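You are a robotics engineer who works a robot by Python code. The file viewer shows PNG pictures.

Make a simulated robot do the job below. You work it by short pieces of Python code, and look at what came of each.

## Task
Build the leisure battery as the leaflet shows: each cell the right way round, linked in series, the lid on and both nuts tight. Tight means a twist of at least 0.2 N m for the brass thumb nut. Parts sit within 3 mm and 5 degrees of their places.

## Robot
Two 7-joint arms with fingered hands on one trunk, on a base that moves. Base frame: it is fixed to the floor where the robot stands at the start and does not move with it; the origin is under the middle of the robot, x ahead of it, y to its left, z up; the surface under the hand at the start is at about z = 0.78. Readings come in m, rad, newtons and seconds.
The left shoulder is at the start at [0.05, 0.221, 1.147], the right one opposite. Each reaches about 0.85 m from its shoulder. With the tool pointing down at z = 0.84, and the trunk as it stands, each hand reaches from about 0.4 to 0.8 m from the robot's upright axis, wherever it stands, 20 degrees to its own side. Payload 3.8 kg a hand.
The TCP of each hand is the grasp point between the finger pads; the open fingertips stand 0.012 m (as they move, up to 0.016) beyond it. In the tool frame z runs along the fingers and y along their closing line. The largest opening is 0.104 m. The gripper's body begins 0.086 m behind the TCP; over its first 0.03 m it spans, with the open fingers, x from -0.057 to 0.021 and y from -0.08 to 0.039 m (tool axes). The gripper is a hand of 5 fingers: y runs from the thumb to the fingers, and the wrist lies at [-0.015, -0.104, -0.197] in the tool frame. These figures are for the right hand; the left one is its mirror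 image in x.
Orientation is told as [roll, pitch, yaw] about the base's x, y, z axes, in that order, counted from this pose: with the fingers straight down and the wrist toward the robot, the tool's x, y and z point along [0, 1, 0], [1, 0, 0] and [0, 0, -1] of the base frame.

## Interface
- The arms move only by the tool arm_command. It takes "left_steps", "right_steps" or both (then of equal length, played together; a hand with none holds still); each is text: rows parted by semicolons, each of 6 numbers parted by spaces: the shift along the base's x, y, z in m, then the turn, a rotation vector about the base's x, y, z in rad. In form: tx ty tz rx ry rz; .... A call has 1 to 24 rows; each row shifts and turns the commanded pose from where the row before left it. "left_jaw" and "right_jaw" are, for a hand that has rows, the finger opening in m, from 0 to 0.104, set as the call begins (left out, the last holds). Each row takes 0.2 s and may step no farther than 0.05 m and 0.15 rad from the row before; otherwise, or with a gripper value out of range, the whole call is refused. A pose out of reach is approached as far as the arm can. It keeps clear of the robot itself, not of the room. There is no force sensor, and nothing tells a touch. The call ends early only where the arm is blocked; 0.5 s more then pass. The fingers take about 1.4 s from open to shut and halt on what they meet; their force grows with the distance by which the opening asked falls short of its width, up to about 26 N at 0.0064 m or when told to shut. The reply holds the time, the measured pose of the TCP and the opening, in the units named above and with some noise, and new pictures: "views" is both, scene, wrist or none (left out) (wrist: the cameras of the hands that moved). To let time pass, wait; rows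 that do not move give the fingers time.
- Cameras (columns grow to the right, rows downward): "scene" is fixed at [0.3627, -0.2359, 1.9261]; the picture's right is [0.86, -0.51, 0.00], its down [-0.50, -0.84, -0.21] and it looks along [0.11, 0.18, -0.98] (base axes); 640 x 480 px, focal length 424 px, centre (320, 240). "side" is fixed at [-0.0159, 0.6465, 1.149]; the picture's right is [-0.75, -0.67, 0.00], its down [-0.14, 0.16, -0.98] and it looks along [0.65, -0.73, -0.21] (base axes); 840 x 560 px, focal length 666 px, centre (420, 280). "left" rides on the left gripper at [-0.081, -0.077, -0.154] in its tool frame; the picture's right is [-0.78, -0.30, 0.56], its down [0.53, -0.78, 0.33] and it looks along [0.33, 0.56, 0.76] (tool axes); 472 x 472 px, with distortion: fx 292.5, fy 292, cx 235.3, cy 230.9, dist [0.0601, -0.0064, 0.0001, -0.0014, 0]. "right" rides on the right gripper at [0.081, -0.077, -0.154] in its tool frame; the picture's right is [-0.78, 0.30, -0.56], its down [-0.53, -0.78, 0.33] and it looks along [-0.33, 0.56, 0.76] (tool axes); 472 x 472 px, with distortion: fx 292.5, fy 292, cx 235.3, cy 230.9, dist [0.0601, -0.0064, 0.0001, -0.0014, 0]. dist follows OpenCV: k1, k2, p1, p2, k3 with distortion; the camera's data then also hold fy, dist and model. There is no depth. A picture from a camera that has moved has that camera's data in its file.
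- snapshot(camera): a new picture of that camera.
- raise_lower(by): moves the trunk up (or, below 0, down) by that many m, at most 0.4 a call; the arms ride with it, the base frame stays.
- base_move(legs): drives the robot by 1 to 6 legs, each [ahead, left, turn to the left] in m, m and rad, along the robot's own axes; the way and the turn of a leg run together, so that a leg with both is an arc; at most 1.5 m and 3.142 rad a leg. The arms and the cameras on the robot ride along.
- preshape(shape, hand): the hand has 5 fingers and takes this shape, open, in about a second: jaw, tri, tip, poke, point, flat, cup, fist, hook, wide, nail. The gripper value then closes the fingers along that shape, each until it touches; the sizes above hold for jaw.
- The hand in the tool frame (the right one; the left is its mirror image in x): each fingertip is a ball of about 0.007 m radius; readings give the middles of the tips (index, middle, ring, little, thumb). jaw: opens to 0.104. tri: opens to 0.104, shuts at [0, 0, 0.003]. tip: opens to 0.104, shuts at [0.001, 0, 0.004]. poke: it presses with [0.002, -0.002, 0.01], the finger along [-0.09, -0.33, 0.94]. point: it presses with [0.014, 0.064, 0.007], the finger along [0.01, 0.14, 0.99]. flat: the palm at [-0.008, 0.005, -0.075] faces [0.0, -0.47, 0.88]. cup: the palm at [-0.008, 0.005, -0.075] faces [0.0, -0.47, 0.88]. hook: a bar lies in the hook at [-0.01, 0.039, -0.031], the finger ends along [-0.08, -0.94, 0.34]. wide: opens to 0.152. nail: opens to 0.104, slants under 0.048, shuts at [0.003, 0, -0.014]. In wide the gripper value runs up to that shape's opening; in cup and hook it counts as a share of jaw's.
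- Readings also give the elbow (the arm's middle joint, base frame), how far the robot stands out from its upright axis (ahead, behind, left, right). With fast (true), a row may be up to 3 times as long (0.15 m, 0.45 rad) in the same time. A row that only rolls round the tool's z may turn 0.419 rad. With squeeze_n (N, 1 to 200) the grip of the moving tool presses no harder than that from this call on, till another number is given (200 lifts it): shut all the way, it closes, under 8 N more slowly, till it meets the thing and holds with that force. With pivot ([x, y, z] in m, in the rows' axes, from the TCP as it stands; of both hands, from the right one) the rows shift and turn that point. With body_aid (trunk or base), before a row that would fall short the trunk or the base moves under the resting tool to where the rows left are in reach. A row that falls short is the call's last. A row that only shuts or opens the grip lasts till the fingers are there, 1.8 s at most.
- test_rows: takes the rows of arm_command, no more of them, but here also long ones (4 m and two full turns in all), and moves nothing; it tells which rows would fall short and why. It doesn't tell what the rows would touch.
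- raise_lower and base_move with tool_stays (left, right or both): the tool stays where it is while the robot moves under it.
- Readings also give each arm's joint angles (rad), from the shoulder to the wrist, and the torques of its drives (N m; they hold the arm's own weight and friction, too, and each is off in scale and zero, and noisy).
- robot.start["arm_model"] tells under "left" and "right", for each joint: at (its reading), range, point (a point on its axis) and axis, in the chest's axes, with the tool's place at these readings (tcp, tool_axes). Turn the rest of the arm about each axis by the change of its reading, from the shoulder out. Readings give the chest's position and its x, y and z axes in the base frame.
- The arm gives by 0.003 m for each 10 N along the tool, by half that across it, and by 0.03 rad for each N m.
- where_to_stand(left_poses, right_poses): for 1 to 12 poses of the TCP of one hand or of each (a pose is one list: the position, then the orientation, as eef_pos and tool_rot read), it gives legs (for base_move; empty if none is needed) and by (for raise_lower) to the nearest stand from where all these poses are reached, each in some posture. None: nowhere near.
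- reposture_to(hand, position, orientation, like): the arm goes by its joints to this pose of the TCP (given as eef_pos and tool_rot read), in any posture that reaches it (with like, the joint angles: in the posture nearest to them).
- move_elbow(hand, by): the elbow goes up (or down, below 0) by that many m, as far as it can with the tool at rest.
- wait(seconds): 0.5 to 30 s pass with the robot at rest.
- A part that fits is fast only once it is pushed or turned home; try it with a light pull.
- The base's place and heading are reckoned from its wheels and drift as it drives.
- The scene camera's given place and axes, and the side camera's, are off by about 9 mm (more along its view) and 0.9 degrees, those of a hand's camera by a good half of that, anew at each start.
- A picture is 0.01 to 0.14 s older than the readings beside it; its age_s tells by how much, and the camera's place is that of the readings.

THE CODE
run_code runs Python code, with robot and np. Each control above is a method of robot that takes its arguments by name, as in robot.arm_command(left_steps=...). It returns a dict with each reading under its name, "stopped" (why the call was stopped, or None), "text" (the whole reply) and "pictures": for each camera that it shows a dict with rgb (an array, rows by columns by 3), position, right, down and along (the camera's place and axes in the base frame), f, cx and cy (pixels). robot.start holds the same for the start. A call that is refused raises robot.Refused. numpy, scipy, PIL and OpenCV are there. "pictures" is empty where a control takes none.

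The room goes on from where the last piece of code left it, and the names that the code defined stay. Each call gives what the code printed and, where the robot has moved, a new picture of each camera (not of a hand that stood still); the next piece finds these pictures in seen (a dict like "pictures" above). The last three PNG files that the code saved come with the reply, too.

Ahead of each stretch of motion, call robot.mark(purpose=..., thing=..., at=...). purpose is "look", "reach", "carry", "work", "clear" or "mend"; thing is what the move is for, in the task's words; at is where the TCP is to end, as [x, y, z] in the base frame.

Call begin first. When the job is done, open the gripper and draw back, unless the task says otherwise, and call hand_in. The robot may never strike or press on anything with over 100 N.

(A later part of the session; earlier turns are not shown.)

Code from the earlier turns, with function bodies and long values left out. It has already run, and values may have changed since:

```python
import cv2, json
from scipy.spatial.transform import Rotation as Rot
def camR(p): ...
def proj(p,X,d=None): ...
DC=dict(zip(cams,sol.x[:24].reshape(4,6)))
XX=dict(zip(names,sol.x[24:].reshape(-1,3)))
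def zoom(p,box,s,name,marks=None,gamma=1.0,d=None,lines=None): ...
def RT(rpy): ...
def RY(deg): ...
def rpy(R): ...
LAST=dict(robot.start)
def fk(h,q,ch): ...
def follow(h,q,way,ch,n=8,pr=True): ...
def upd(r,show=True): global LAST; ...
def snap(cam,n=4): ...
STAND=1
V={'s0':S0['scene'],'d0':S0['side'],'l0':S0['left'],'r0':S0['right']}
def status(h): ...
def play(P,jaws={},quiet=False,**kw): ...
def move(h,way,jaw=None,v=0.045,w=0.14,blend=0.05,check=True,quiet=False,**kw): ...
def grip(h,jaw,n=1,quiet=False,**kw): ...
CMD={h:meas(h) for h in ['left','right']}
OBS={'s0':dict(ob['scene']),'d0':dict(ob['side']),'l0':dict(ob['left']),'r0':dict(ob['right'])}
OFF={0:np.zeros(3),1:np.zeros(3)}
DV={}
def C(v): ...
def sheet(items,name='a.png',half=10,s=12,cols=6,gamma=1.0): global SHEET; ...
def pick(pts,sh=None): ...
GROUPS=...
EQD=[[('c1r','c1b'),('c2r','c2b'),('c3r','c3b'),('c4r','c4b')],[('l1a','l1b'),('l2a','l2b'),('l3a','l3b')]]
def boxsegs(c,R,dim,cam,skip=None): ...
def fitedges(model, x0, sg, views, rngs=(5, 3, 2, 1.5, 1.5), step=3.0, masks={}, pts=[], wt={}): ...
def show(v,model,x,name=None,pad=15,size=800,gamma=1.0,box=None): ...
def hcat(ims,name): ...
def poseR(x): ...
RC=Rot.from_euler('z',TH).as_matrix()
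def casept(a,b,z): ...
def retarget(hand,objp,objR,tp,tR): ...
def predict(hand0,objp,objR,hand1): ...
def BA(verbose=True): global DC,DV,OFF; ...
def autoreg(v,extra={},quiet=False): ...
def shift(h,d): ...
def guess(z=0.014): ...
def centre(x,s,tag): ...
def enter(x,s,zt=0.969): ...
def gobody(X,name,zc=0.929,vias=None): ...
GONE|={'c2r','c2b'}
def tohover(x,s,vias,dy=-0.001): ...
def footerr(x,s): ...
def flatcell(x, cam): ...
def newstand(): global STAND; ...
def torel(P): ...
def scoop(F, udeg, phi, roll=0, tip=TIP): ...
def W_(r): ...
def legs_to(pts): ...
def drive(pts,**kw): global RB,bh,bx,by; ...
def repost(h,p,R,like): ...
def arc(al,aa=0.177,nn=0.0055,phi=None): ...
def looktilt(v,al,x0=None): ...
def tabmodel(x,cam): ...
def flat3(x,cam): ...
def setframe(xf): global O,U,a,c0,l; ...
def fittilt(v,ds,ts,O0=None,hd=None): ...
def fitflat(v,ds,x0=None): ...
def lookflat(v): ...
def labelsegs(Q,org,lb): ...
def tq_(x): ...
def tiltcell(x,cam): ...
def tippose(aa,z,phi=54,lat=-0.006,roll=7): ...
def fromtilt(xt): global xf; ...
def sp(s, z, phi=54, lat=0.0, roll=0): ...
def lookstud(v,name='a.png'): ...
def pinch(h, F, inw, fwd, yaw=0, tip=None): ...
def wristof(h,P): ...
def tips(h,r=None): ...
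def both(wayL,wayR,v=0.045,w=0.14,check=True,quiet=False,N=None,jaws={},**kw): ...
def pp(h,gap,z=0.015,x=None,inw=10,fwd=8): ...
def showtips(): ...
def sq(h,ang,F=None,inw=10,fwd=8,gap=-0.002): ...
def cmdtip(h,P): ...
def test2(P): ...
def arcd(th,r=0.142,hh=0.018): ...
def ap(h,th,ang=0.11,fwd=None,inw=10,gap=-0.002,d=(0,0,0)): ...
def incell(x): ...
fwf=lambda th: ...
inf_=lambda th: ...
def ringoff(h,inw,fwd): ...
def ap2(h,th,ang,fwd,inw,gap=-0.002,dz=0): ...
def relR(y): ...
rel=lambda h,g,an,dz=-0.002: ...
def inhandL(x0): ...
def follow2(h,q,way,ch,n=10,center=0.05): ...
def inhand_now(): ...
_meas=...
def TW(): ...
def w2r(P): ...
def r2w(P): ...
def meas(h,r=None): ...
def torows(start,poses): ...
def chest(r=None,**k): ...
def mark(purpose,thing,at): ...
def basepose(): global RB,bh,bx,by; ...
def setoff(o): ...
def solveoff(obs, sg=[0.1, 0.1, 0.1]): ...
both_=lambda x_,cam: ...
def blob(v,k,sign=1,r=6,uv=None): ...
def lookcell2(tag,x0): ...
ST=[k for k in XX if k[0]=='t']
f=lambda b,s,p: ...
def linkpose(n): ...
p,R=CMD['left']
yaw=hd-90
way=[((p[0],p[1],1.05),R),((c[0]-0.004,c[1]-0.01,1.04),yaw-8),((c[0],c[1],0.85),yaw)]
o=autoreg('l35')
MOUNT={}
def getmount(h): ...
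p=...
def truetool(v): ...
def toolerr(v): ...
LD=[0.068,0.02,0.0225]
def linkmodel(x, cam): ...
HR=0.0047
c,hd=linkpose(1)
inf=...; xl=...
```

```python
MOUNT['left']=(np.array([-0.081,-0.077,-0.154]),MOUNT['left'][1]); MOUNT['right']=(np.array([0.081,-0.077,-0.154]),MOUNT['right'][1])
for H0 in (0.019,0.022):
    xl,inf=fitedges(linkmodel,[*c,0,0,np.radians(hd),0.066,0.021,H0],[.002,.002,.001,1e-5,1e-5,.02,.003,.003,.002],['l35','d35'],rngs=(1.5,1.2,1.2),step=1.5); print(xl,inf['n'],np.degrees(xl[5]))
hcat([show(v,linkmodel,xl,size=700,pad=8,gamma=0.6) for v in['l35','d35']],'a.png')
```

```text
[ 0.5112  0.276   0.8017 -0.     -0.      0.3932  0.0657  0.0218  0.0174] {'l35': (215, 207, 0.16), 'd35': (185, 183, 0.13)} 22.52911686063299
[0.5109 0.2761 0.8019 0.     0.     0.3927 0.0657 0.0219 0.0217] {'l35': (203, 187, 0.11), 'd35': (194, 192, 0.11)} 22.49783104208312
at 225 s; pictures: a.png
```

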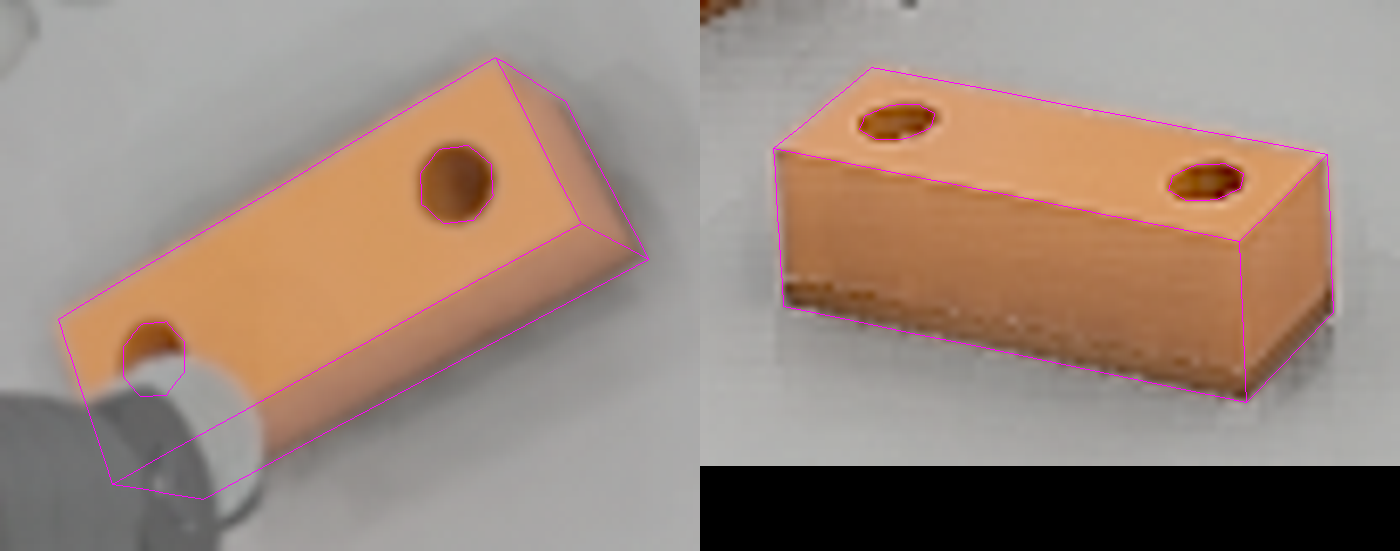

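```python
LD=[0.0658,0.0219,0.0218]; HR=0.0049; ZT=0.780
e=toolerr('l35'); g=np.r_[xl[:2],0.7975]-e; Rg=RY(np.degrees(xl[5])-90)
mark('reach','first link',g)
move('left',[(g,Rg)],v=0.02,quiet=True); grip('left',0.0,quiet=True); status('left')
def looklink(tag,x0,views='ld',h='left',pic=True,reg=True,sg=[.003,.003,.003,.03,.03,.04],extra={}):
    c_=h[0]; V[c_+tag]=snap(h,3); DV.pop(c_+tag,None)
    if 'd' in views: V['d'+tag]=snap('side',3)
    if reg: autoreg(c_+tag,extra=extra)
    vs=[v+tag for v in views]
    x,inf=fitedges(linkmodel,x0,sg,vs,rngs=(5,3,2,1.5,1.2),step=1.5); tp,tR=truetool(c_+tag)
    print('link',x[:3],np.degrees(x[3:]).round(2),inf['n'],'sd',inf['sd'][:3],'\n  in hand',tR.T@(x[:3]-tp),np.degrees(Rot.from_matrix(np.diag([1,-1,-1])@tR.T@poseR(x)).as_rotvec()).round(1),'w',LAST[h+'_width'])
    if pic: hcat([show(v,linkmodel,x,size=650,pad=25,gamma=0.7) for v in vs],'a.png')
    return x
x=looklink('36',xl[:6]); print(LAST['left_fingertips'])
```

```text
l35 true-cmd mm [-1.8 -1.9 -2.7] deg [ 0.36  0.12 -0.17]
left pos [0.5128 0.2772 0.7993] rpy [  0.06   0.29 -67.32] err mm [ 0.  -0.8 -0.9] deg [0.29 0.06 0.18] w 0.0171 
   q [0.41, 1.388, -0.976, 1.066, 2.539, -0.721, -1.508] tq [7.31, 13.31, 7.76, -1.75, 0.34, 0.18, -0.21] elbow [0.222, 0.4306, 1.186]
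l36 reg [-0.3 -0.3 -0.7  5.1  0.2 -1.7] {'bB': 0.3, 'l1b': 0.7, 'bA': 0.3}
link [0.5114 0.2768 0.8008] [ 0.28  0.04 24.21] {'l36': (206, 192, 0.17), 'd36': (171, 161, 0.13)} sd [0.0001 0.0001 0.0001] 
  in hand [-0.0009 -0.0011 -0.002 ] [-0.3  0.1  1.8] w 0.0171
[[-0.0078, 0.0132, 0.0042], [0.0089, 0.0143, 0.0039], [0.0251, -0.0066, -0.0566], [0.0365, -0.0081, -0.0626], [-0.0003, -0.0182, 0.0039]]
at 228 s; pictures: scene, left, side, a.png
```

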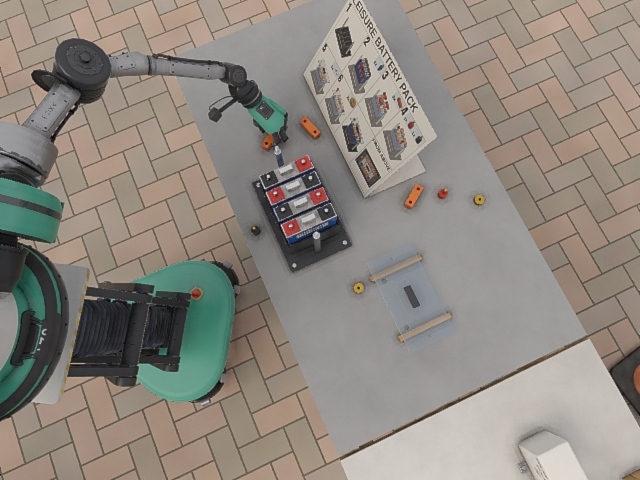

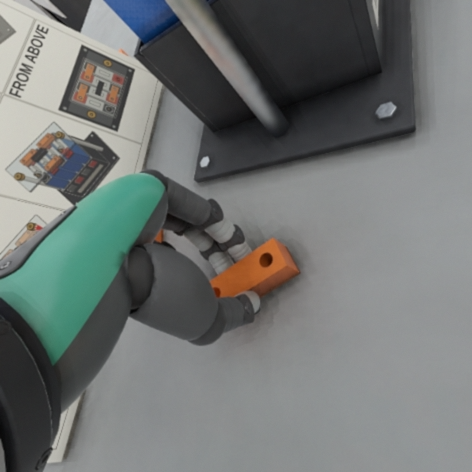

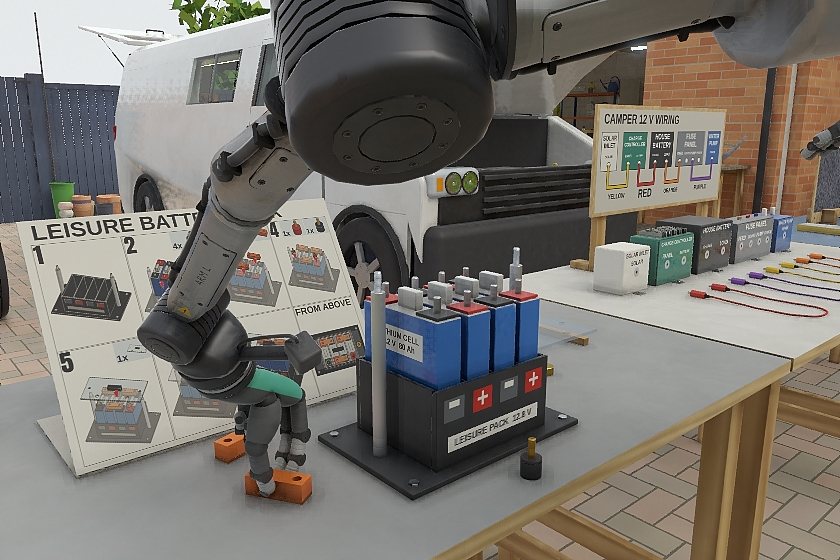

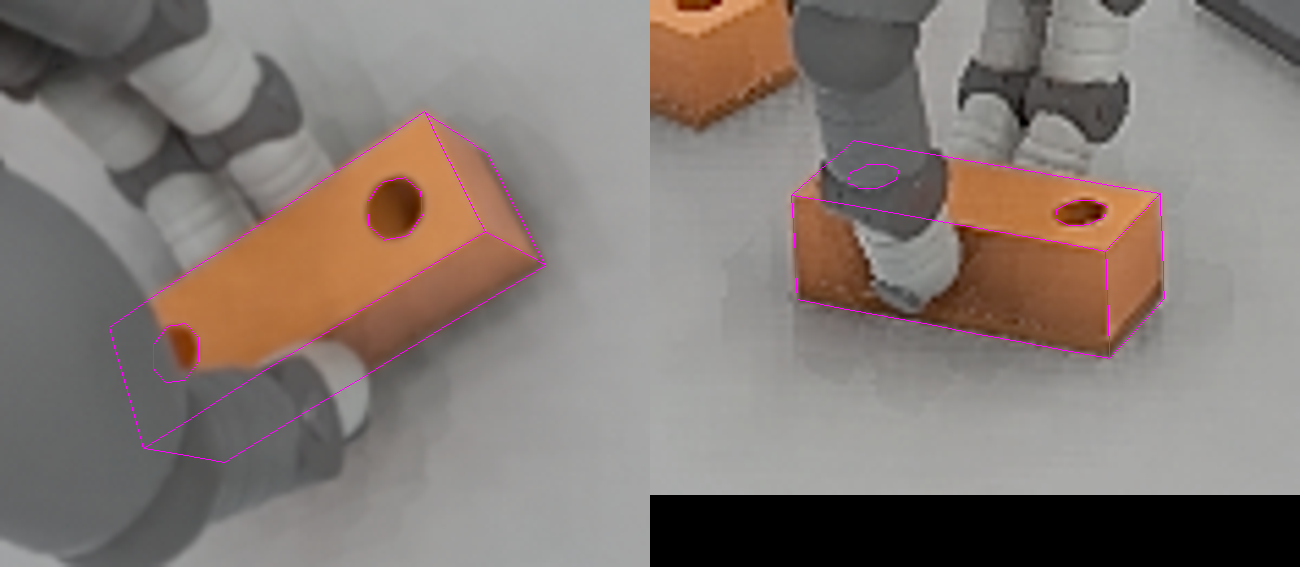

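```python
GONE|={'l1a','l1b'}
def linktarget(A,B,gap):
    d=XX[A]-XX[B]; return np.r_[(XX[A][:2]+XX[B][:2])/2,0.9745+gap+LD[2]],Rot.from_euler('z',np.arctan2(d[1],d[0])).as_matrix()
tp,tR=linktarget('t3f','t4f',0.006)
H=retarget(CMD['left'],x[:3],poseR(x),tp,tR); print(H[0],np.degrees(rpy(H[1])))
p,R=CMD['left']; h0=CMD['left']
way=[(p+[0,0,0.05],R),((p[0]+0.005,p[1]-0.02,1.05),-35),(H[0]+[0,0.02,0.045],H[1]),H]
follow('left',LAST['left_joint angles'],way,chest())
mark('carry','first link',H[0]-[0,0,0.022])
move('left',way,blend=0.03); upd(robot.wait(seconds=0.5),False)
x=looklink('37',predict(h0,x[:3],poseR(x),CMD['left']))
zoom(V['l37'],(0,0,472,472),2.5,'b.png',marks=proj(C('l37'),np.array([XX[k] for k in XX if k not in GONE])),gamma=0.8)
```

```text
[ 0.5077 -0.0021  1.0018] [ 0.0446 -0.2826 -7.8768]
[0.513 0.278 0.85 ]  [-0.24  1.43 -0.17  1.2   2.33 -0.79 -1.33] margin 0.36 err 0.000 elbow [0.2  0.43 1.2 ]
[0.518 0.258 1.05 ] -35 [ 0.58  2.   -0.87  1.73  2.03 -0.6  -0.2 ] margin 0.18 err 0.000 elbow [0.15 0.45 1.35]
[0.508 0.018 1.047]  [-0.65  2.19  0.43  1.8   1.26 -0.9   1.41] margin 0.37 err 0.000 elbow [0.26 0.31 1.37]
[ 0.508 -0.002  1.002]  [-0.81  2.27  0.46  1.75  1.18 -0.83  1.54] margin 0.30 err 0.000 elbow [0.27 0.28 1.36]
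t 231.2 rows 14
left pos [ 0.5071 -0.0033  0.9997] rpy [ 0.34 -0.06 -8.02] err mm [-0.6 -1.2 -2.1] deg [ 0.33  0.18 -0.14] w 0.0134 
   q [-0.71, 2.482, 0.232, 1.751, 1.307, -0.648, 1.63] tq [15.42, 5.01, 6.27, -5.05, -0.58, 0.19, -0.22] elbow [0.2699, 0.2637, 1.4032]
l37 reg [-0.7 -1.7 -0.4  1.1 -0.9  0.3] {'bD': 0.2, 'capR': 0.6, 'l3a': 0.2, 'l3b': 0.4, 'lh1': 0.2, 'n2': 0.1, 'pRt': 0.1}
link [ 0.505  -0.0037  1.0025] [ 0.38 -1.17 83.84] {'l37': (202, 192, 0.12), 'd37': (126, 115, 0.16)} sd [0.0001 0.0001 0.0001] 
  in hand [-0.0004 -0.0013 -0.0022] [ 0.5 -1.   1.8] w 0.0134
at 232 s; pictures: scene, left, side, a.png, b.png
```

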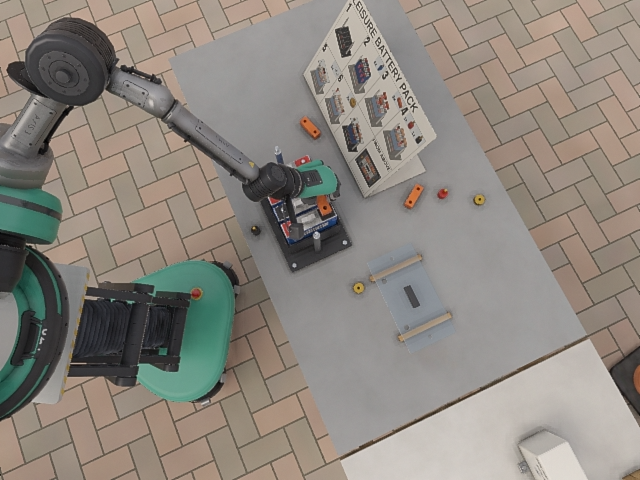

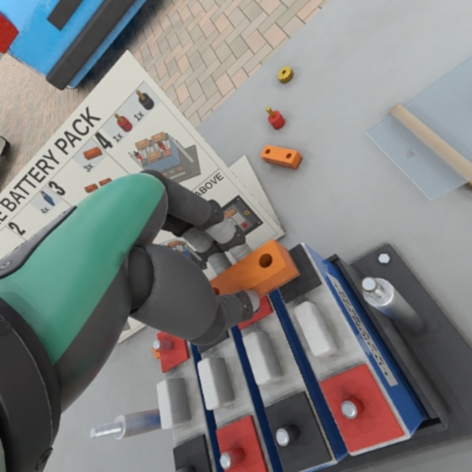

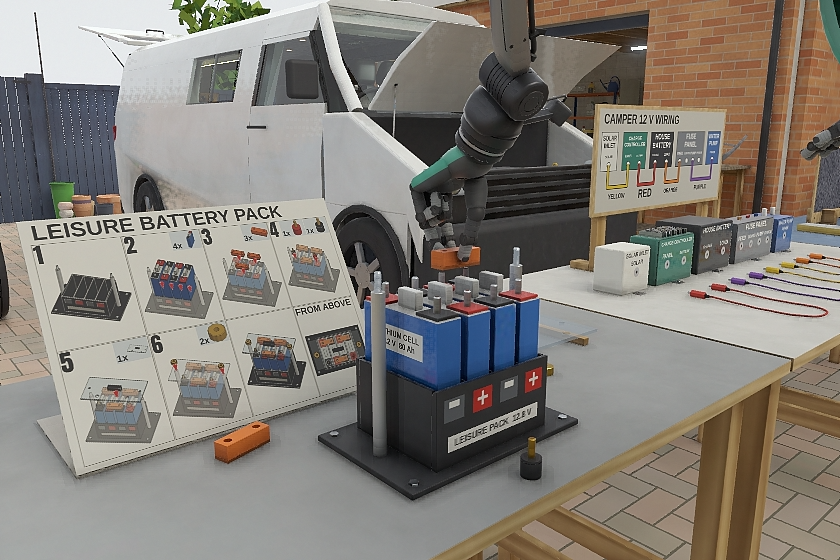

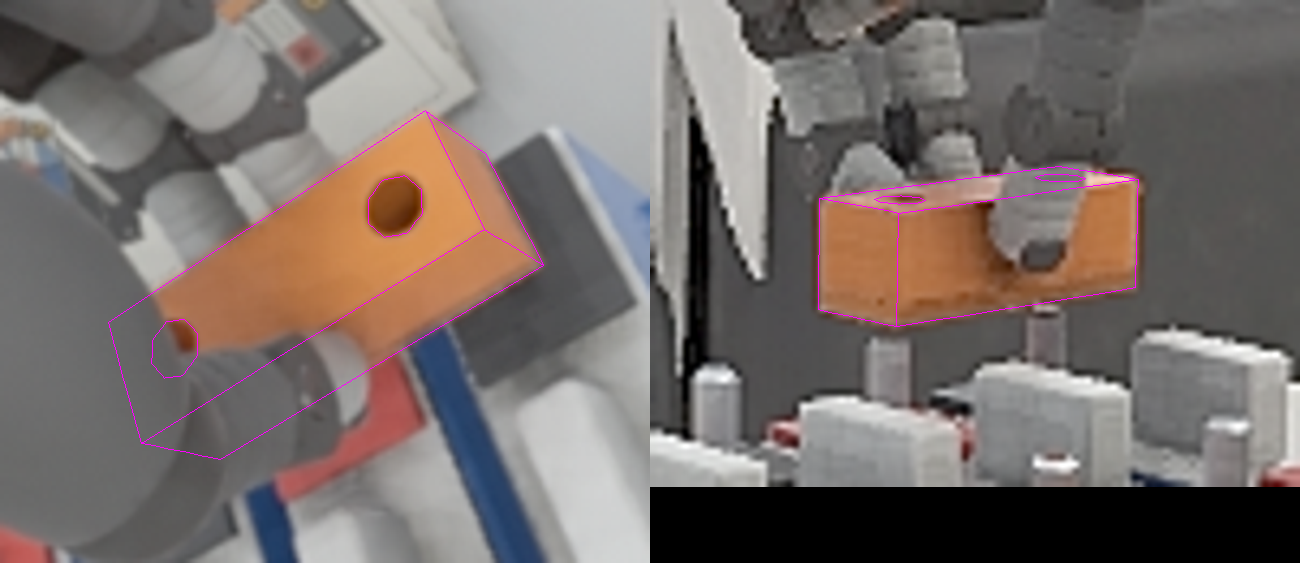

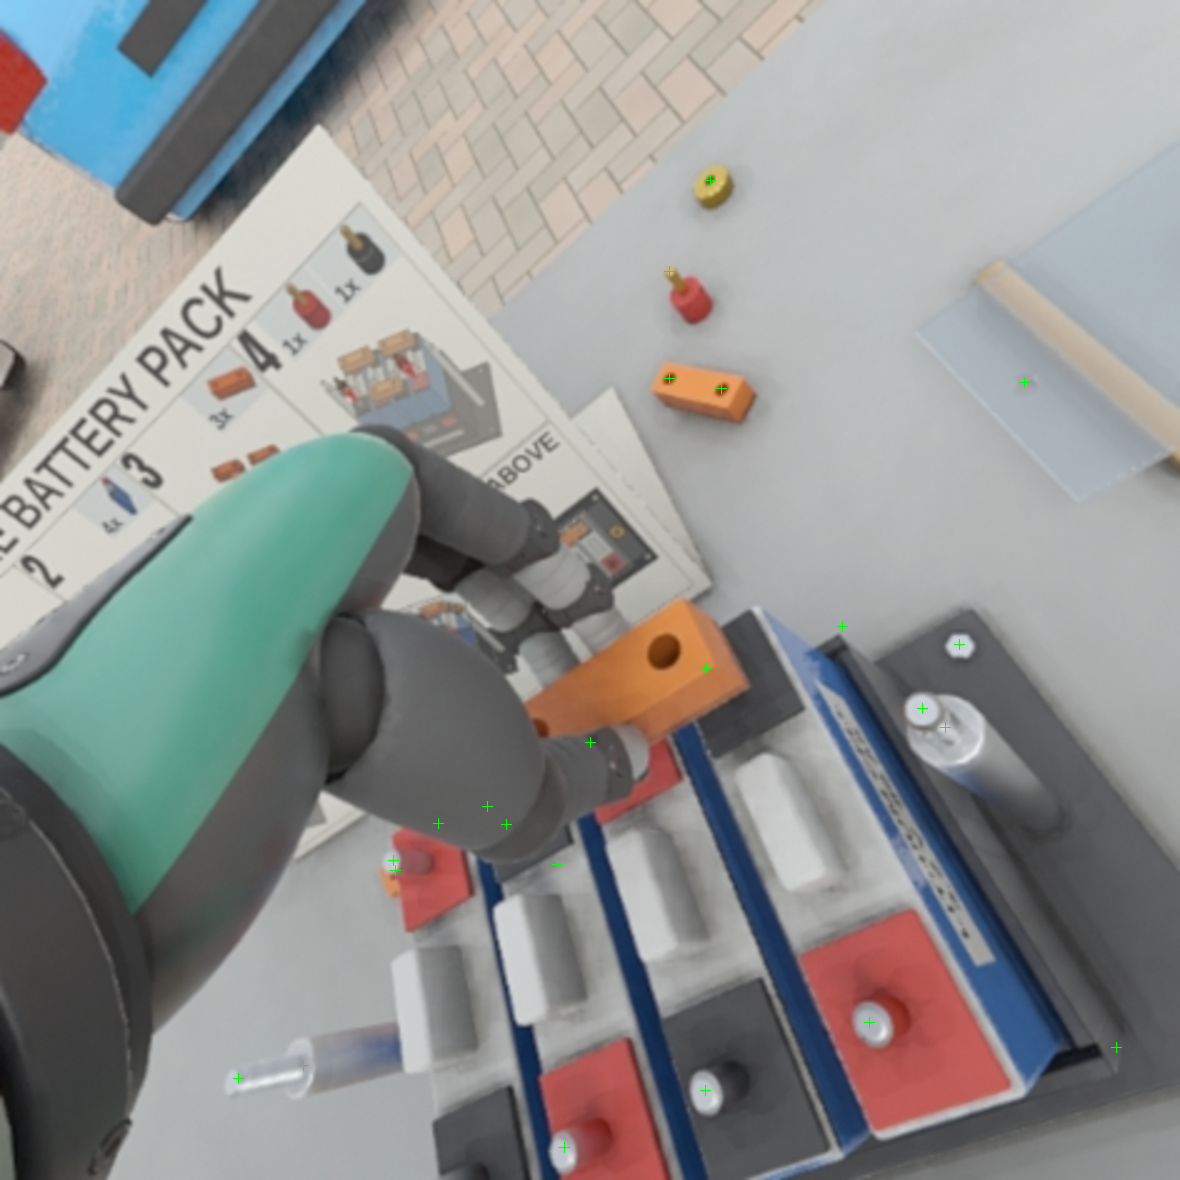

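```python
o=autoreg('l37'); OBS['l37']={k:tuple(v) for k,v in o.items()}
sheet([('l37',k) for k in ['t4n','t3n','t2n','t1f','pLt','pLs','pRt','pRs']],half=14,s=10,cols=4)
```

```text
l37 reg [-0.8 -1.7 -0.2  0.9 -0.7  0.4] {'bD': 0.1, 'capR': 0.8, 'l3a': 0.2, 'l3b': 0.3, 'lh1': 0.3, 'n2': 0.3, 'pRt': 0.1}
at 232 s; pictures: a.png
```

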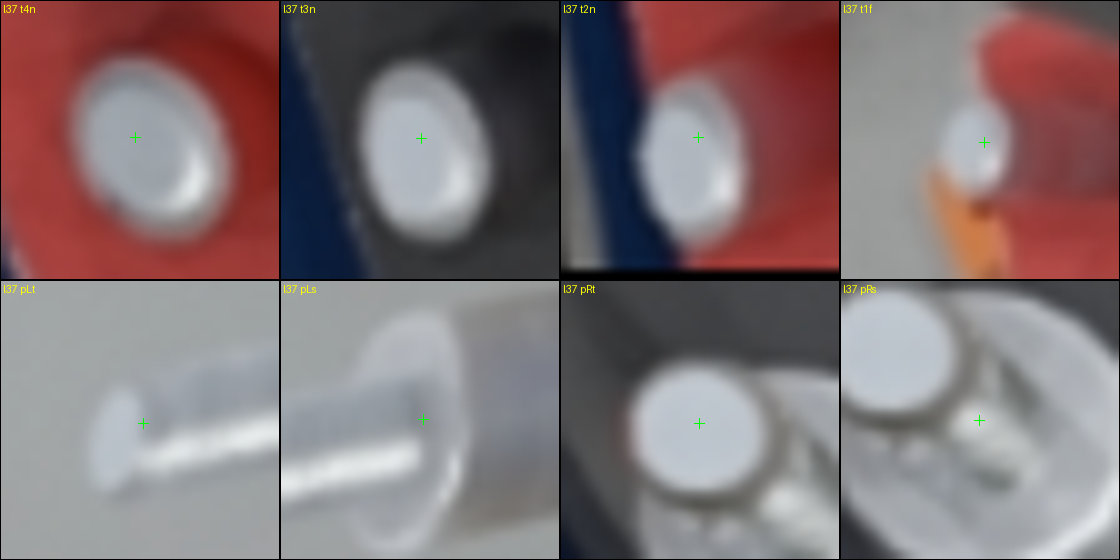

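```python
pick([(148,149),(422,152),(692,160),(975,147),(120,438),(702,429),(412,430)])
BA(); 
for k in ST+['pLt','pRt']: print(k,XX[k],(RC.T@(XX[k]-casept(0,0,0))).round(4))
x,inf=fitedges(linkmodel,x,[.003]*3+[.03]*3,['l37','d37'],rngs=(2,1.5,1.2),step=1.5)
def linkerr(x,A,B):
    R=poseR(x); out=[]
    for s,k in((1,A),(-1,B)):
        b=x[:3]+R@[s*0.022,0,-LD[2]]; out.append((RC.T@(b-XX[k])*1000).round(1))
    print('hole-stud mm (along,lateral,z)',*out,'tilt',np.degrees(x[3:5]).round(1)); return out
linkerr(x,'t3f','t4f'); toolerr('l37')
```

```text
scene [ 0.0058  0.0019 -0.0001 -0.0147 -0.0067  0.0122]
side [ 0.0033 -0.0029 -0.0015 -0.013  -0.0047 -0.0018]
left [-0.0015  0.0029 -0.012  -0.0019 -0.0074 -0.0017]
right [-0.0047 -0.0024 -0.0055 -0.0014  0.0019 -0.0057]
{0: array([-0.0011, -0.0013, -0.0012]), 2: array([-0.,  0., -0.]), 3: array([ 0., -0., -0.]), 4: array([ 0., -0., -0.]), 5: array([0., 0., 0.]), 6: array([-0.,  0.,  0.]), 7: array([-0.0183, -0.0123, -0.0312]), 1: array([0., 0., 0.])}
s0 rms 0.16 {} 
d0 rms 0.26 {} 
l0 rms 0.27 {'bC': [0.9, 0.1]} [-0.  -0.2  0.8 -2.2 -0.4 -0.8]
r0 rms 0.27 {} [ 0.   0.2 -0.  -1.7  0.6  0.7]
l1 rms 0.14 {} [ 0.1  0.4 -0.3 -0.2 -1.3 -0.2]
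l2 rms 0.23 {} [-0.2 -0.2  0.3 -0.4 -1.  -0.9]
s2 rms 0.12 {} 
d1 rms 0.30 {'c1cf': [-1.3, -0.4]} 
l5 rms 0.19 {} [ 0.3 -0.2 -0.5 -1.8 -0.2  1.3]
l3 rms 0.13 {} [-0.1  0.1 -0.7  1.2 -0.9  0. ]
l4 rms 0.07 {} [-0.3 -0.   0.5 -0.5 -0.4 -0.3]
l34 rms 0.31 {'pRt': [-0.9, 0.4]} [ 0.  -0.   0.9  0.2 -0.8  1.9]
d34 rms 0.19 {} 
l31 rms 0.15 {} [-0.7  0.6  0.3  2.9  2.5 -0.9]
l32 rms 0.16 {} [-0.1 -0.3 -0.3 -0.6  0.3  1.9]
d35 rms 0.06 {} 
s35 rms 0.08 {} 
l35 rms 0.10 {} [ 0.9  0.3  0.   1.3 -1.5 -1.2]
l37 rms 0.19 {} [-0.1 -0.4 -1.3 -0.7 -1.2  0.1]
t1n [0.4328 0.1166 0.9747] [-0.0446  0.0652  0.9747]
t1f [0.522  0.1055 0.9748] [0.0453 0.0651 0.9748]
t2n [0.4261 0.0727 0.9748] [-0.046   0.0208  0.9748]
t2f [0.5153 0.0616 0.9748] [0.0439 0.0208 0.9748]
t3n [0.421  0.0293 0.9747] [-0.0457 -0.0229  0.9747]
t3f [0.5102 0.018  0.9748] [ 0.0442 -0.0231  0.9748]
t4n [ 0.4163 -0.014   0.9747] [-0.0451 -0.0664  0.9747]
t4f [ 0.5054 -0.0255  0.9747] [ 0.0448 -0.0669  0.9747]
pLt [0.4825 0.157  1.0017] [-0.0003  0.1115  1.0017]
pRt [ 0.455  -0.0659  1.0016] [-0.0003 -0.1131  1.0016]
hole-stud mm (along,lateral,z) [-3.3  0.3  6.6] [-3.1  0.2  5.7] tilt [ 0.2 -1.2]
l37 true-cmd mm [-0.6 -0.5 -2.5] deg [ 0.07  0.1  -0.06]
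at 232 s; pictures: none, as the robot has not moved
```

```python
def nudge(x,A,B,gap,h='left'):
    h0=CMD[h]; tp,tR=linktarget(A,B,gap); H=retarget(h0,x[:3],poseR(x),tp,tR)
    play({h:[H]},quiet=True); return predict(h0,x[:3],poseR(x),H)
x=nudge(x,'t3f','t4f',0.0025)
x=looklink('38',x); linkerr(x,'t3f','t4f'); toolerr('l38'); print(LAST['left_joint torques'])
```

```text
l38 reg [ 0.7  0.9 -0.6 -0.3 -0.1 -0.6] {'bD': 0.2, 'capR': 0.3, 'l3a': 0.2, 'l3b': 0.3, 'lh1': 0.2, 'n2': 0.2, 'pRt': 0.2, 'pLt': 0.5, 'pLs': 0.1, 't1f': 0.2, 't3n': 0.1, 't4n': 0.2}
link [ 0.5089 -0.0037  1.0001] [ 0.04 -0.27 84.14] {'l38': (204, 195, 0.15), 'd38': (130, 117, 0.17)} sd [0.0001 0.0001 0.0001] 
  in hand [-0.0009 -0.0022 -0.0035] [ 0.2 -1.3  2.1] w 0.0134
hole-stud mm (along,lateral,z) [0.9 0.4 3.7] [1.2 0.2 3.5] tilt [ 0.  -0.3]
l38 true-cmd mm [ 0.5 -0.4 -1.3] deg [0.24 0.28 0.12]
[13.85, 5.19, 6.46, -4.93, -0.7, 0.12, -0.12]
at 232 s; pictures: scene, left, side, a.png
```

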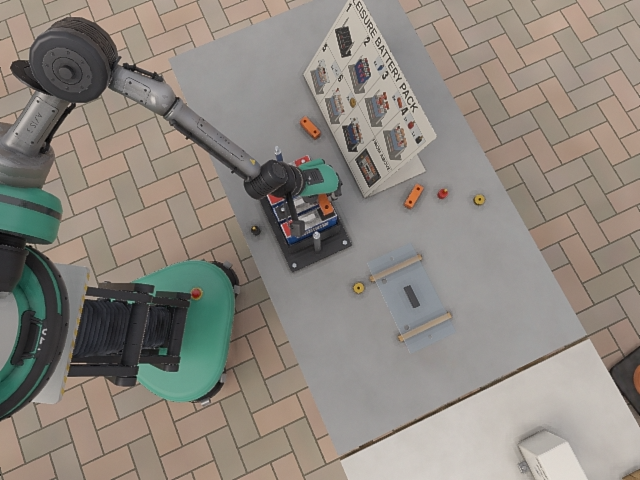

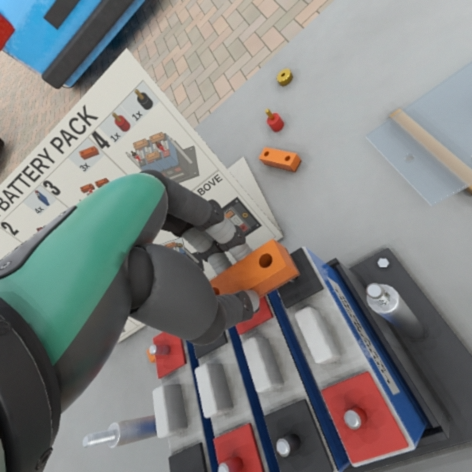

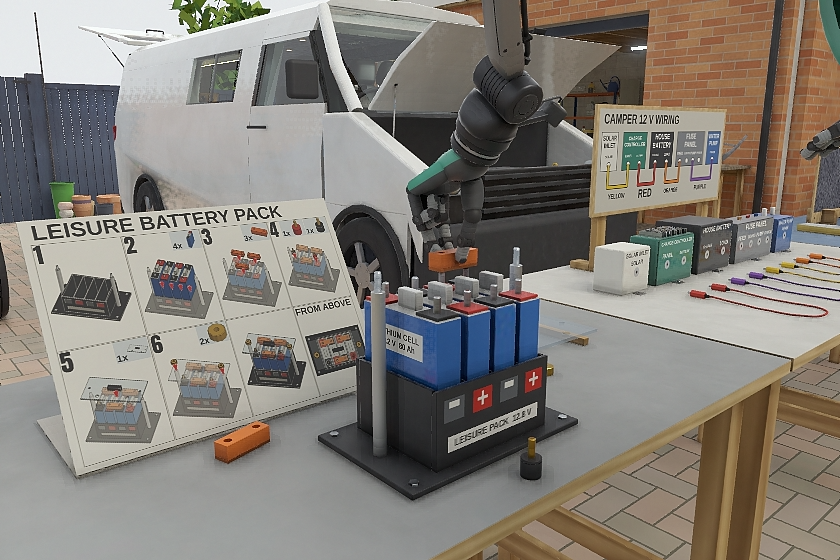

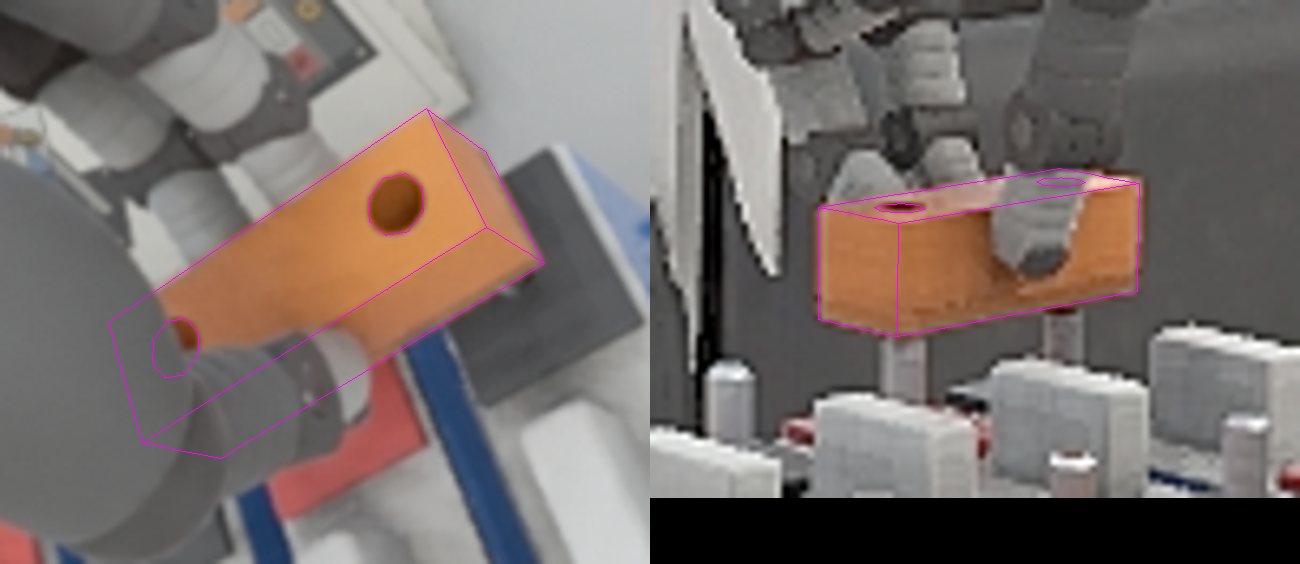

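```python
def seatlink(x,A,B,depth,h='left',v=0.005):
    h0=CMD[h]; tp,tR=linktarget(A,B,0.001); H=retarget(h0,x[:3],poseR(x),tp,tR)
    n=int(np.ceil((depth+0.001)/v)); P=[H]+[(H[0]-[0,0,(depth+0.001)*(i+1)/n],H[1]) for i in range(n)]
    play({h:P},quiet=True); return predict(h0,x[:3],poseR(x),P[-1])
mark('work','first link',CMD['left'][0]-[0,0,0.02])
tq0=np.array(LAST['left_joint torques'])
x=seatlink(x,'t3f','t4f',0.0165); status('left')
x=looklink('39',x); linkerr(x,'t3f','t4f'); toolerr('l39'); print(np.array(LAST['left_joint torques'])-tq0)
```

```text
left pos [ 0.5099 -0.0039  0.9773] rpy [-1.15 -0.23 -8.55] err mm [ 0.3 -1.1 -0.2] deg [ 0.36  0.29 -0.1 ] w 0.0134 
   q [-0.826, 2.346, 0.367, 1.73, 1.162, -0.707, 1.634] tq [14.67, 4.55, 7.22, -4.05, -0.67, 0.05, -0.17] elbow [0.2835, 0.2865, 1.3643]
l39 reg [ 0.1  0.6 -0.1 -0.2 -1.5 -1.2] {'bD': 0.2, 'capR': 0.4, 'l3a': 0.2, 'l3b': 0.3, 'lh1': 0.3, 'n2': 0.3, 'pRt': 0.2, 'pLs': 0.2, 't1f': 0.4, 't3n': 0.1, 't4n': 0.3}
link [ 0.508  -0.0039  0.9813] [-3.48 -1.77 81.63] {'l39': (171, 159, 0.23), 'd39': (120, 87, 0.37)} sd [0.0001 0.0001 0.0001] 
  in hand [-0.0005 -0.002  -0.0049] [-3.2 -3.   0. ] w 0.0134
hole-stud mm (along,lateral,z) [  2.3   0.5 -14.5] [  0.7   0.4 -15.8] tilt [-3.5 -1.8]
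l39 true-cmd mm [ 0.4 -1.1 -1.1] deg [ 0.3   0.21 -0.01]
[ 0.82 -0.64  0.76  0.88  0.03 -0.07 -0.05]
at 234 s; pictures: scene, left, side, a.png
```

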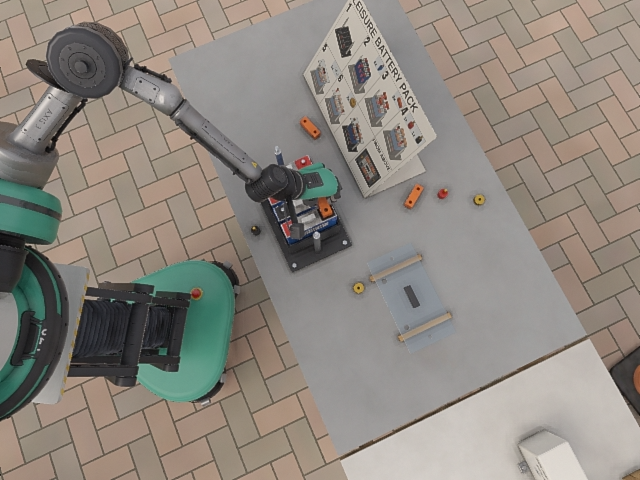

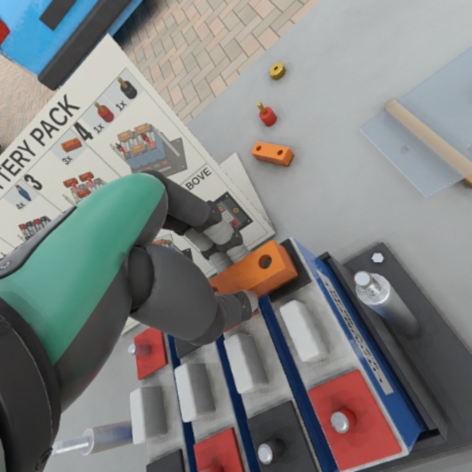

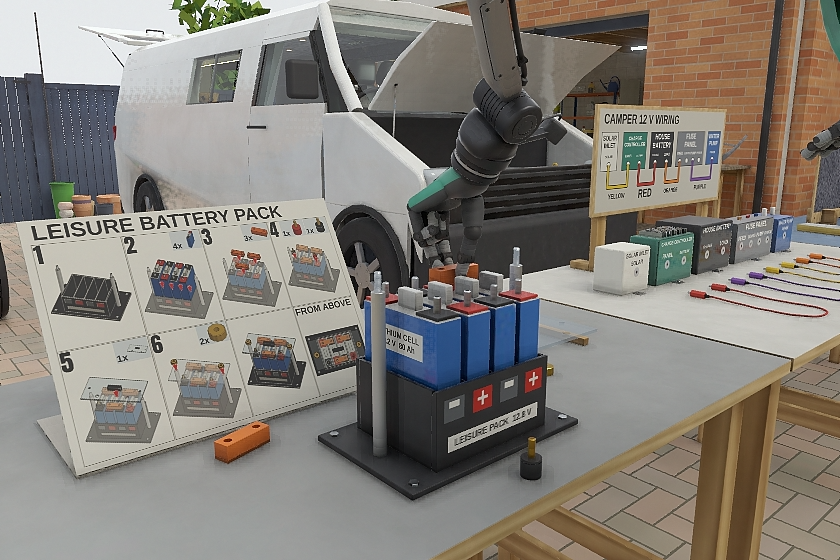

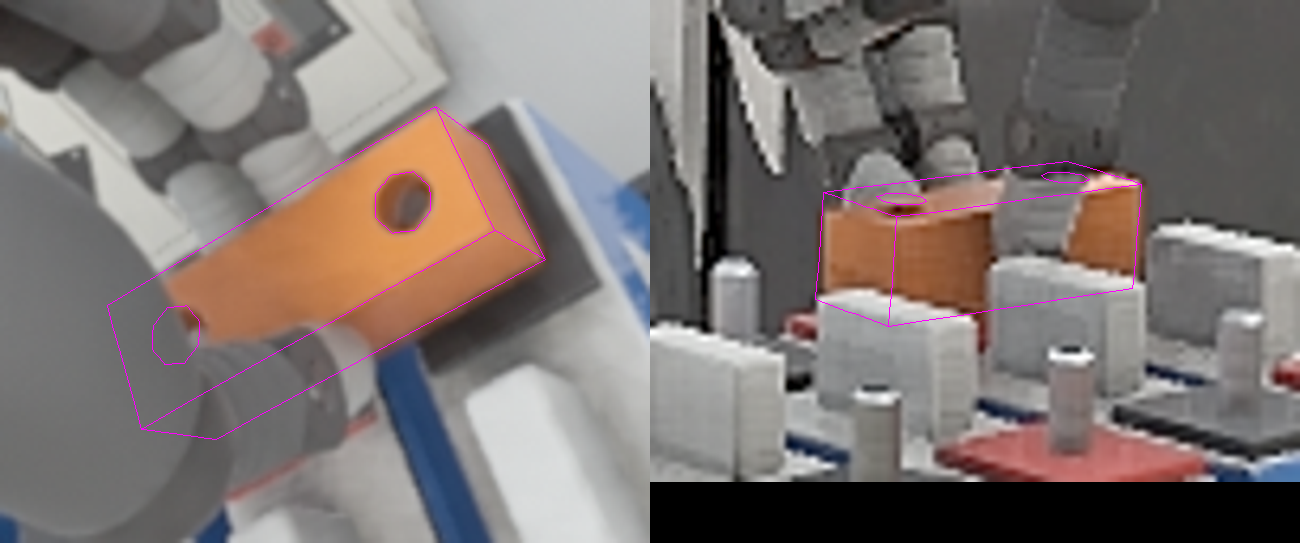

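```python
def force(h,dq):
    _,_,pts,axs=fk(h,LAST[h+'_joint angles'],chest()); p=meas(h)[0]; J=np.cross(axs,p-pts)
    w=np.array([1,1,1,1,2,3,3]); return np.linalg.lstsq(J*w[:,None],np.array(dq)*w,rcond=None)[0].round(1)
tq0=np.array(LAST['left_joint torques'])
play({'left':[shift('left',[0,0,-0.003]),shift('left',[0,0,-0.006])]},quiet=True); status('left'); print('force',force('left',np.array(LAST['left_joint torques'])-tq0),LAST['left_fingertips'])
x0=np.r_[linktarget('t3f','t4f',-0.0175)[0],0,0,np.radians(83.7)]
x=looklink('40',x0,sg=[.002,.002,.002,.003,.003,.01]); linkerr(x,'t3f','t4f'); toolerr('l40')
```

```text
left pos [ 0.5103 -0.0046  0.9769] rpy [-1.2  -0.57 -8.38] err mm [ 0.7 -1.8  5.4] deg [ 0.25 -0.04  0.07] w 0.0135 
   q [-0.833, 2.349, 0.368, 1.728, 1.152, -0.707, 1.646] tq [10.95, 3.85, 5.35, -1.8, -0.14, 0.43, -0.21] elbow [0.2853, 0.2834, 1.3639]
force [-0.8 -1.4 -7.6] [[-0.0068, 0.0127, 0.0049], [0.0085, 0.0136, 0.0043], [0.025, -0.0042, -0.0653], [0.0364, -0.0046, -0.0703], [0.0015, -0.0161, 0.0026]]
l40 reg [-0.1 -0.  -0.8 -0.6  0.8 -1.1] {'bD': 0.2, 'capR': 0.6, 'l3a': 0.1, 'l3b': 0.1, 'lh1': 0.3, 'n2': 0.2, 'pRt': 0.3, 'pLs': 0.1, 't1f': 0.4, 't3n': 0.1, 't4n': 0.5}
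link [ 0.508  -0.0039  0.979 ] [-3.62 -1.16 83.23] {'l40': (193, 158, 0.37), 'd40': (105, 68, 0.38)} sd [0.0001 0.0001 0.0001] 
  in hand [ 0.0001 -0.0018 -0.0034] [-3.  -2.5  1.6] w 0.0135
hole-stud mm (along,lateral,z) [  1.8   0.4 -17.1] [  1.4   0.2 -17.9] tilt [-3.6 -1.2]
l40 true-cmd mm [ 0.2 -1.6  4.1] deg [ 0.14 -0.05  0.06]
at 235 s; pictures: scene, side, a.png
```

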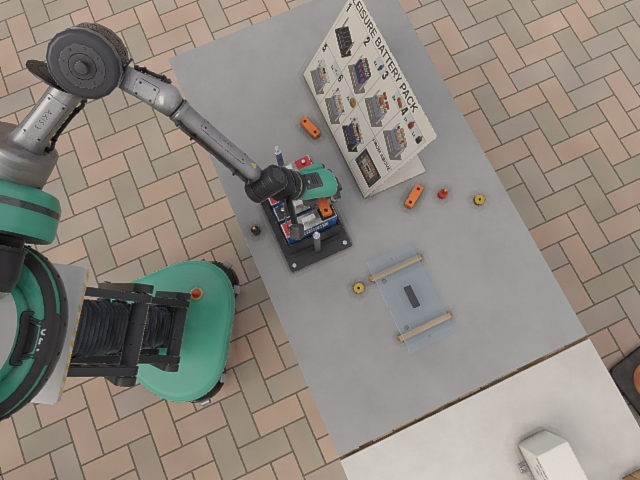

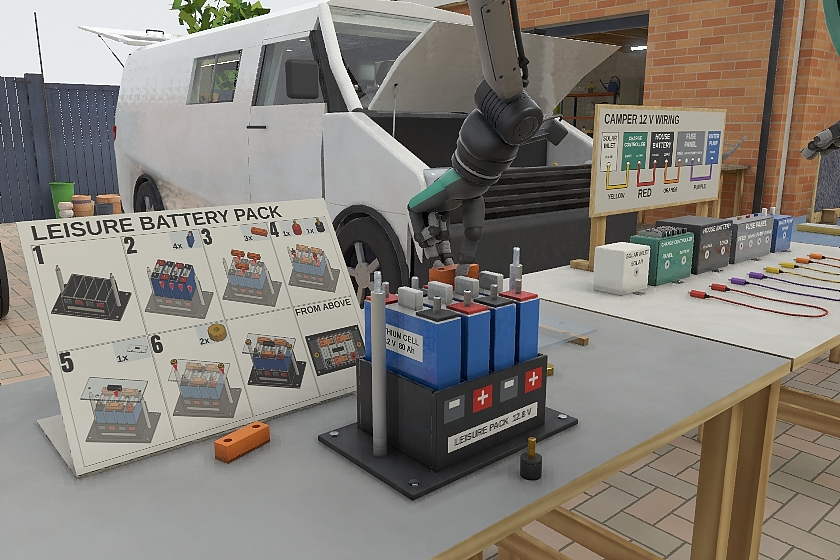

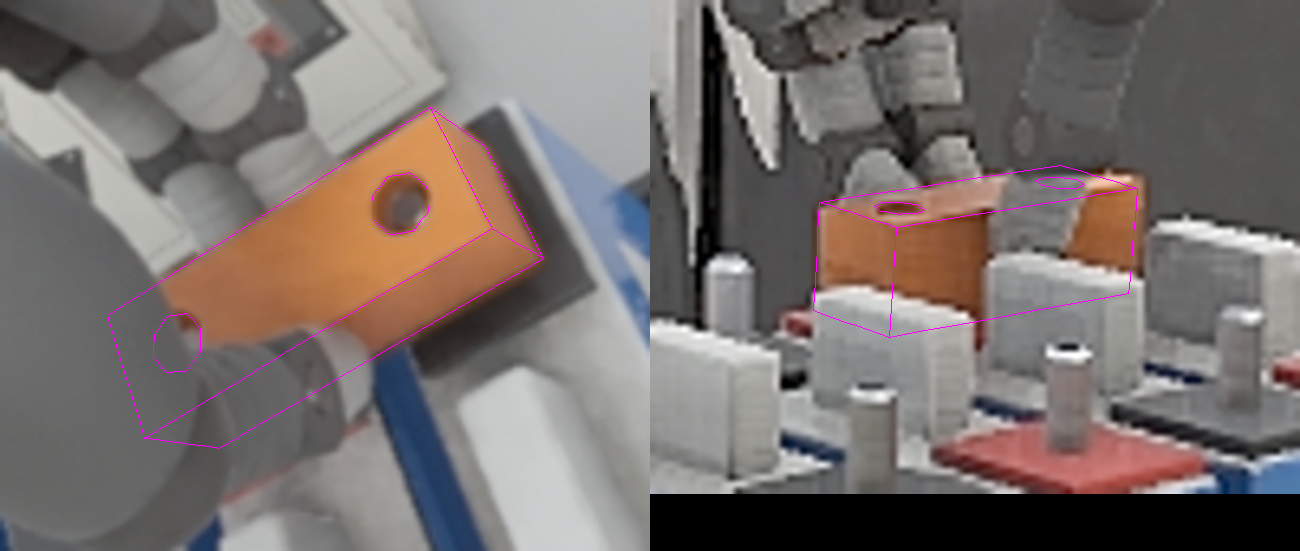

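```python
def orange(v):
    im=V[v]['rgb'].astype(np.float32); m=((im[...,0]>1.45*im[...,2])&(im[...,1]>1.08*im[...,2])&(im[...,0]>1.2*im[...,1])).astype(np.uint8)
    d=cv2.dilate(m,np.ones((3,3),np.uint8))
    return lambda uv:d[np.clip(uv[:,1].astype(int),0,d.shape[0]-1),np.clip(uv[:,0].astype(int),0,d.shape[1]-1)]>0
def fitlink(vs,x0,sg=[.003,.003,.003,.03,.03,.04],rngs=(4,2.5,1.5,1.2)):
    return fitedges(linkmodel,x0,sg,vs,rngs=rngs,step=1.5,masks={v:orange(v) for v in vs})
x0=np.r_[linktarget('t3f','t4f',-0.016)[0],0,0,np.radians(83.7)]
x,inf=fitlink(['l40','d40'],x0,[.002,.002,.002,1e-4,1e-4,.01],(2,1.5,1.2)); print(x,inf['n'])
tq1=np.array(LAST['left_joint torques'])
play({'left':[shift('left',[0,0,0.005]),shift('left',[0,0,0.010])]},quiet=True); status('left'); print('force',force('left',np.array(LAST['left_joint torques'])-tq0))
V['l41']=snap('left',3); V['d41']=snap('side',3); autoreg('l41'); toolerr('l41')
hcat([zoom(V[v],(415,245,500,305),8,None,gamma=0.7) for v in['d40','d41']],'a.png')
```

```text
[ 0.5079 -0.0041  0.9793 -0.     -0.      1.4349] {'l40': (155, 126, 0.19), 'd40': (84, 73, 0.23)}
left pos [ 0.5082 -0.0039  0.9815] rpy [-1.03 -0.34 -8.44] err mm [-1.4 -1.1 -0. ] deg [0.45 0.16 0.01] w 0.0134 
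   q [-0.813, 2.344, 0.367, 1.737, 1.168, -0.716, 1.628] tq [13.84, 4.73, 7.61, -4.01, -0.51, 0.16, -0.19] elbow [0.2829, 0.2862, 1.3657]
force [ 0.3 -1.  -1.5]
l41 reg [-0.2 -0.5 -1.  -2.   0.4  0.3] {'bD': 0.1, 'capR': 0.7, 'l3a': 0.1, 'l3b': 0.2, 'lh1': 0.2, 'n2': 0.0, 'pRt': 0.2, 'pLs': 0.2, 't1f': 0.3, 't3n': 0.1, 't4n': 0.4}
l41 true-cmd mm [-0.1 -1.1 -1. ] deg [0.29 0.1  0.04]
at 235 s; pictures: scene, left, side, a.png
```

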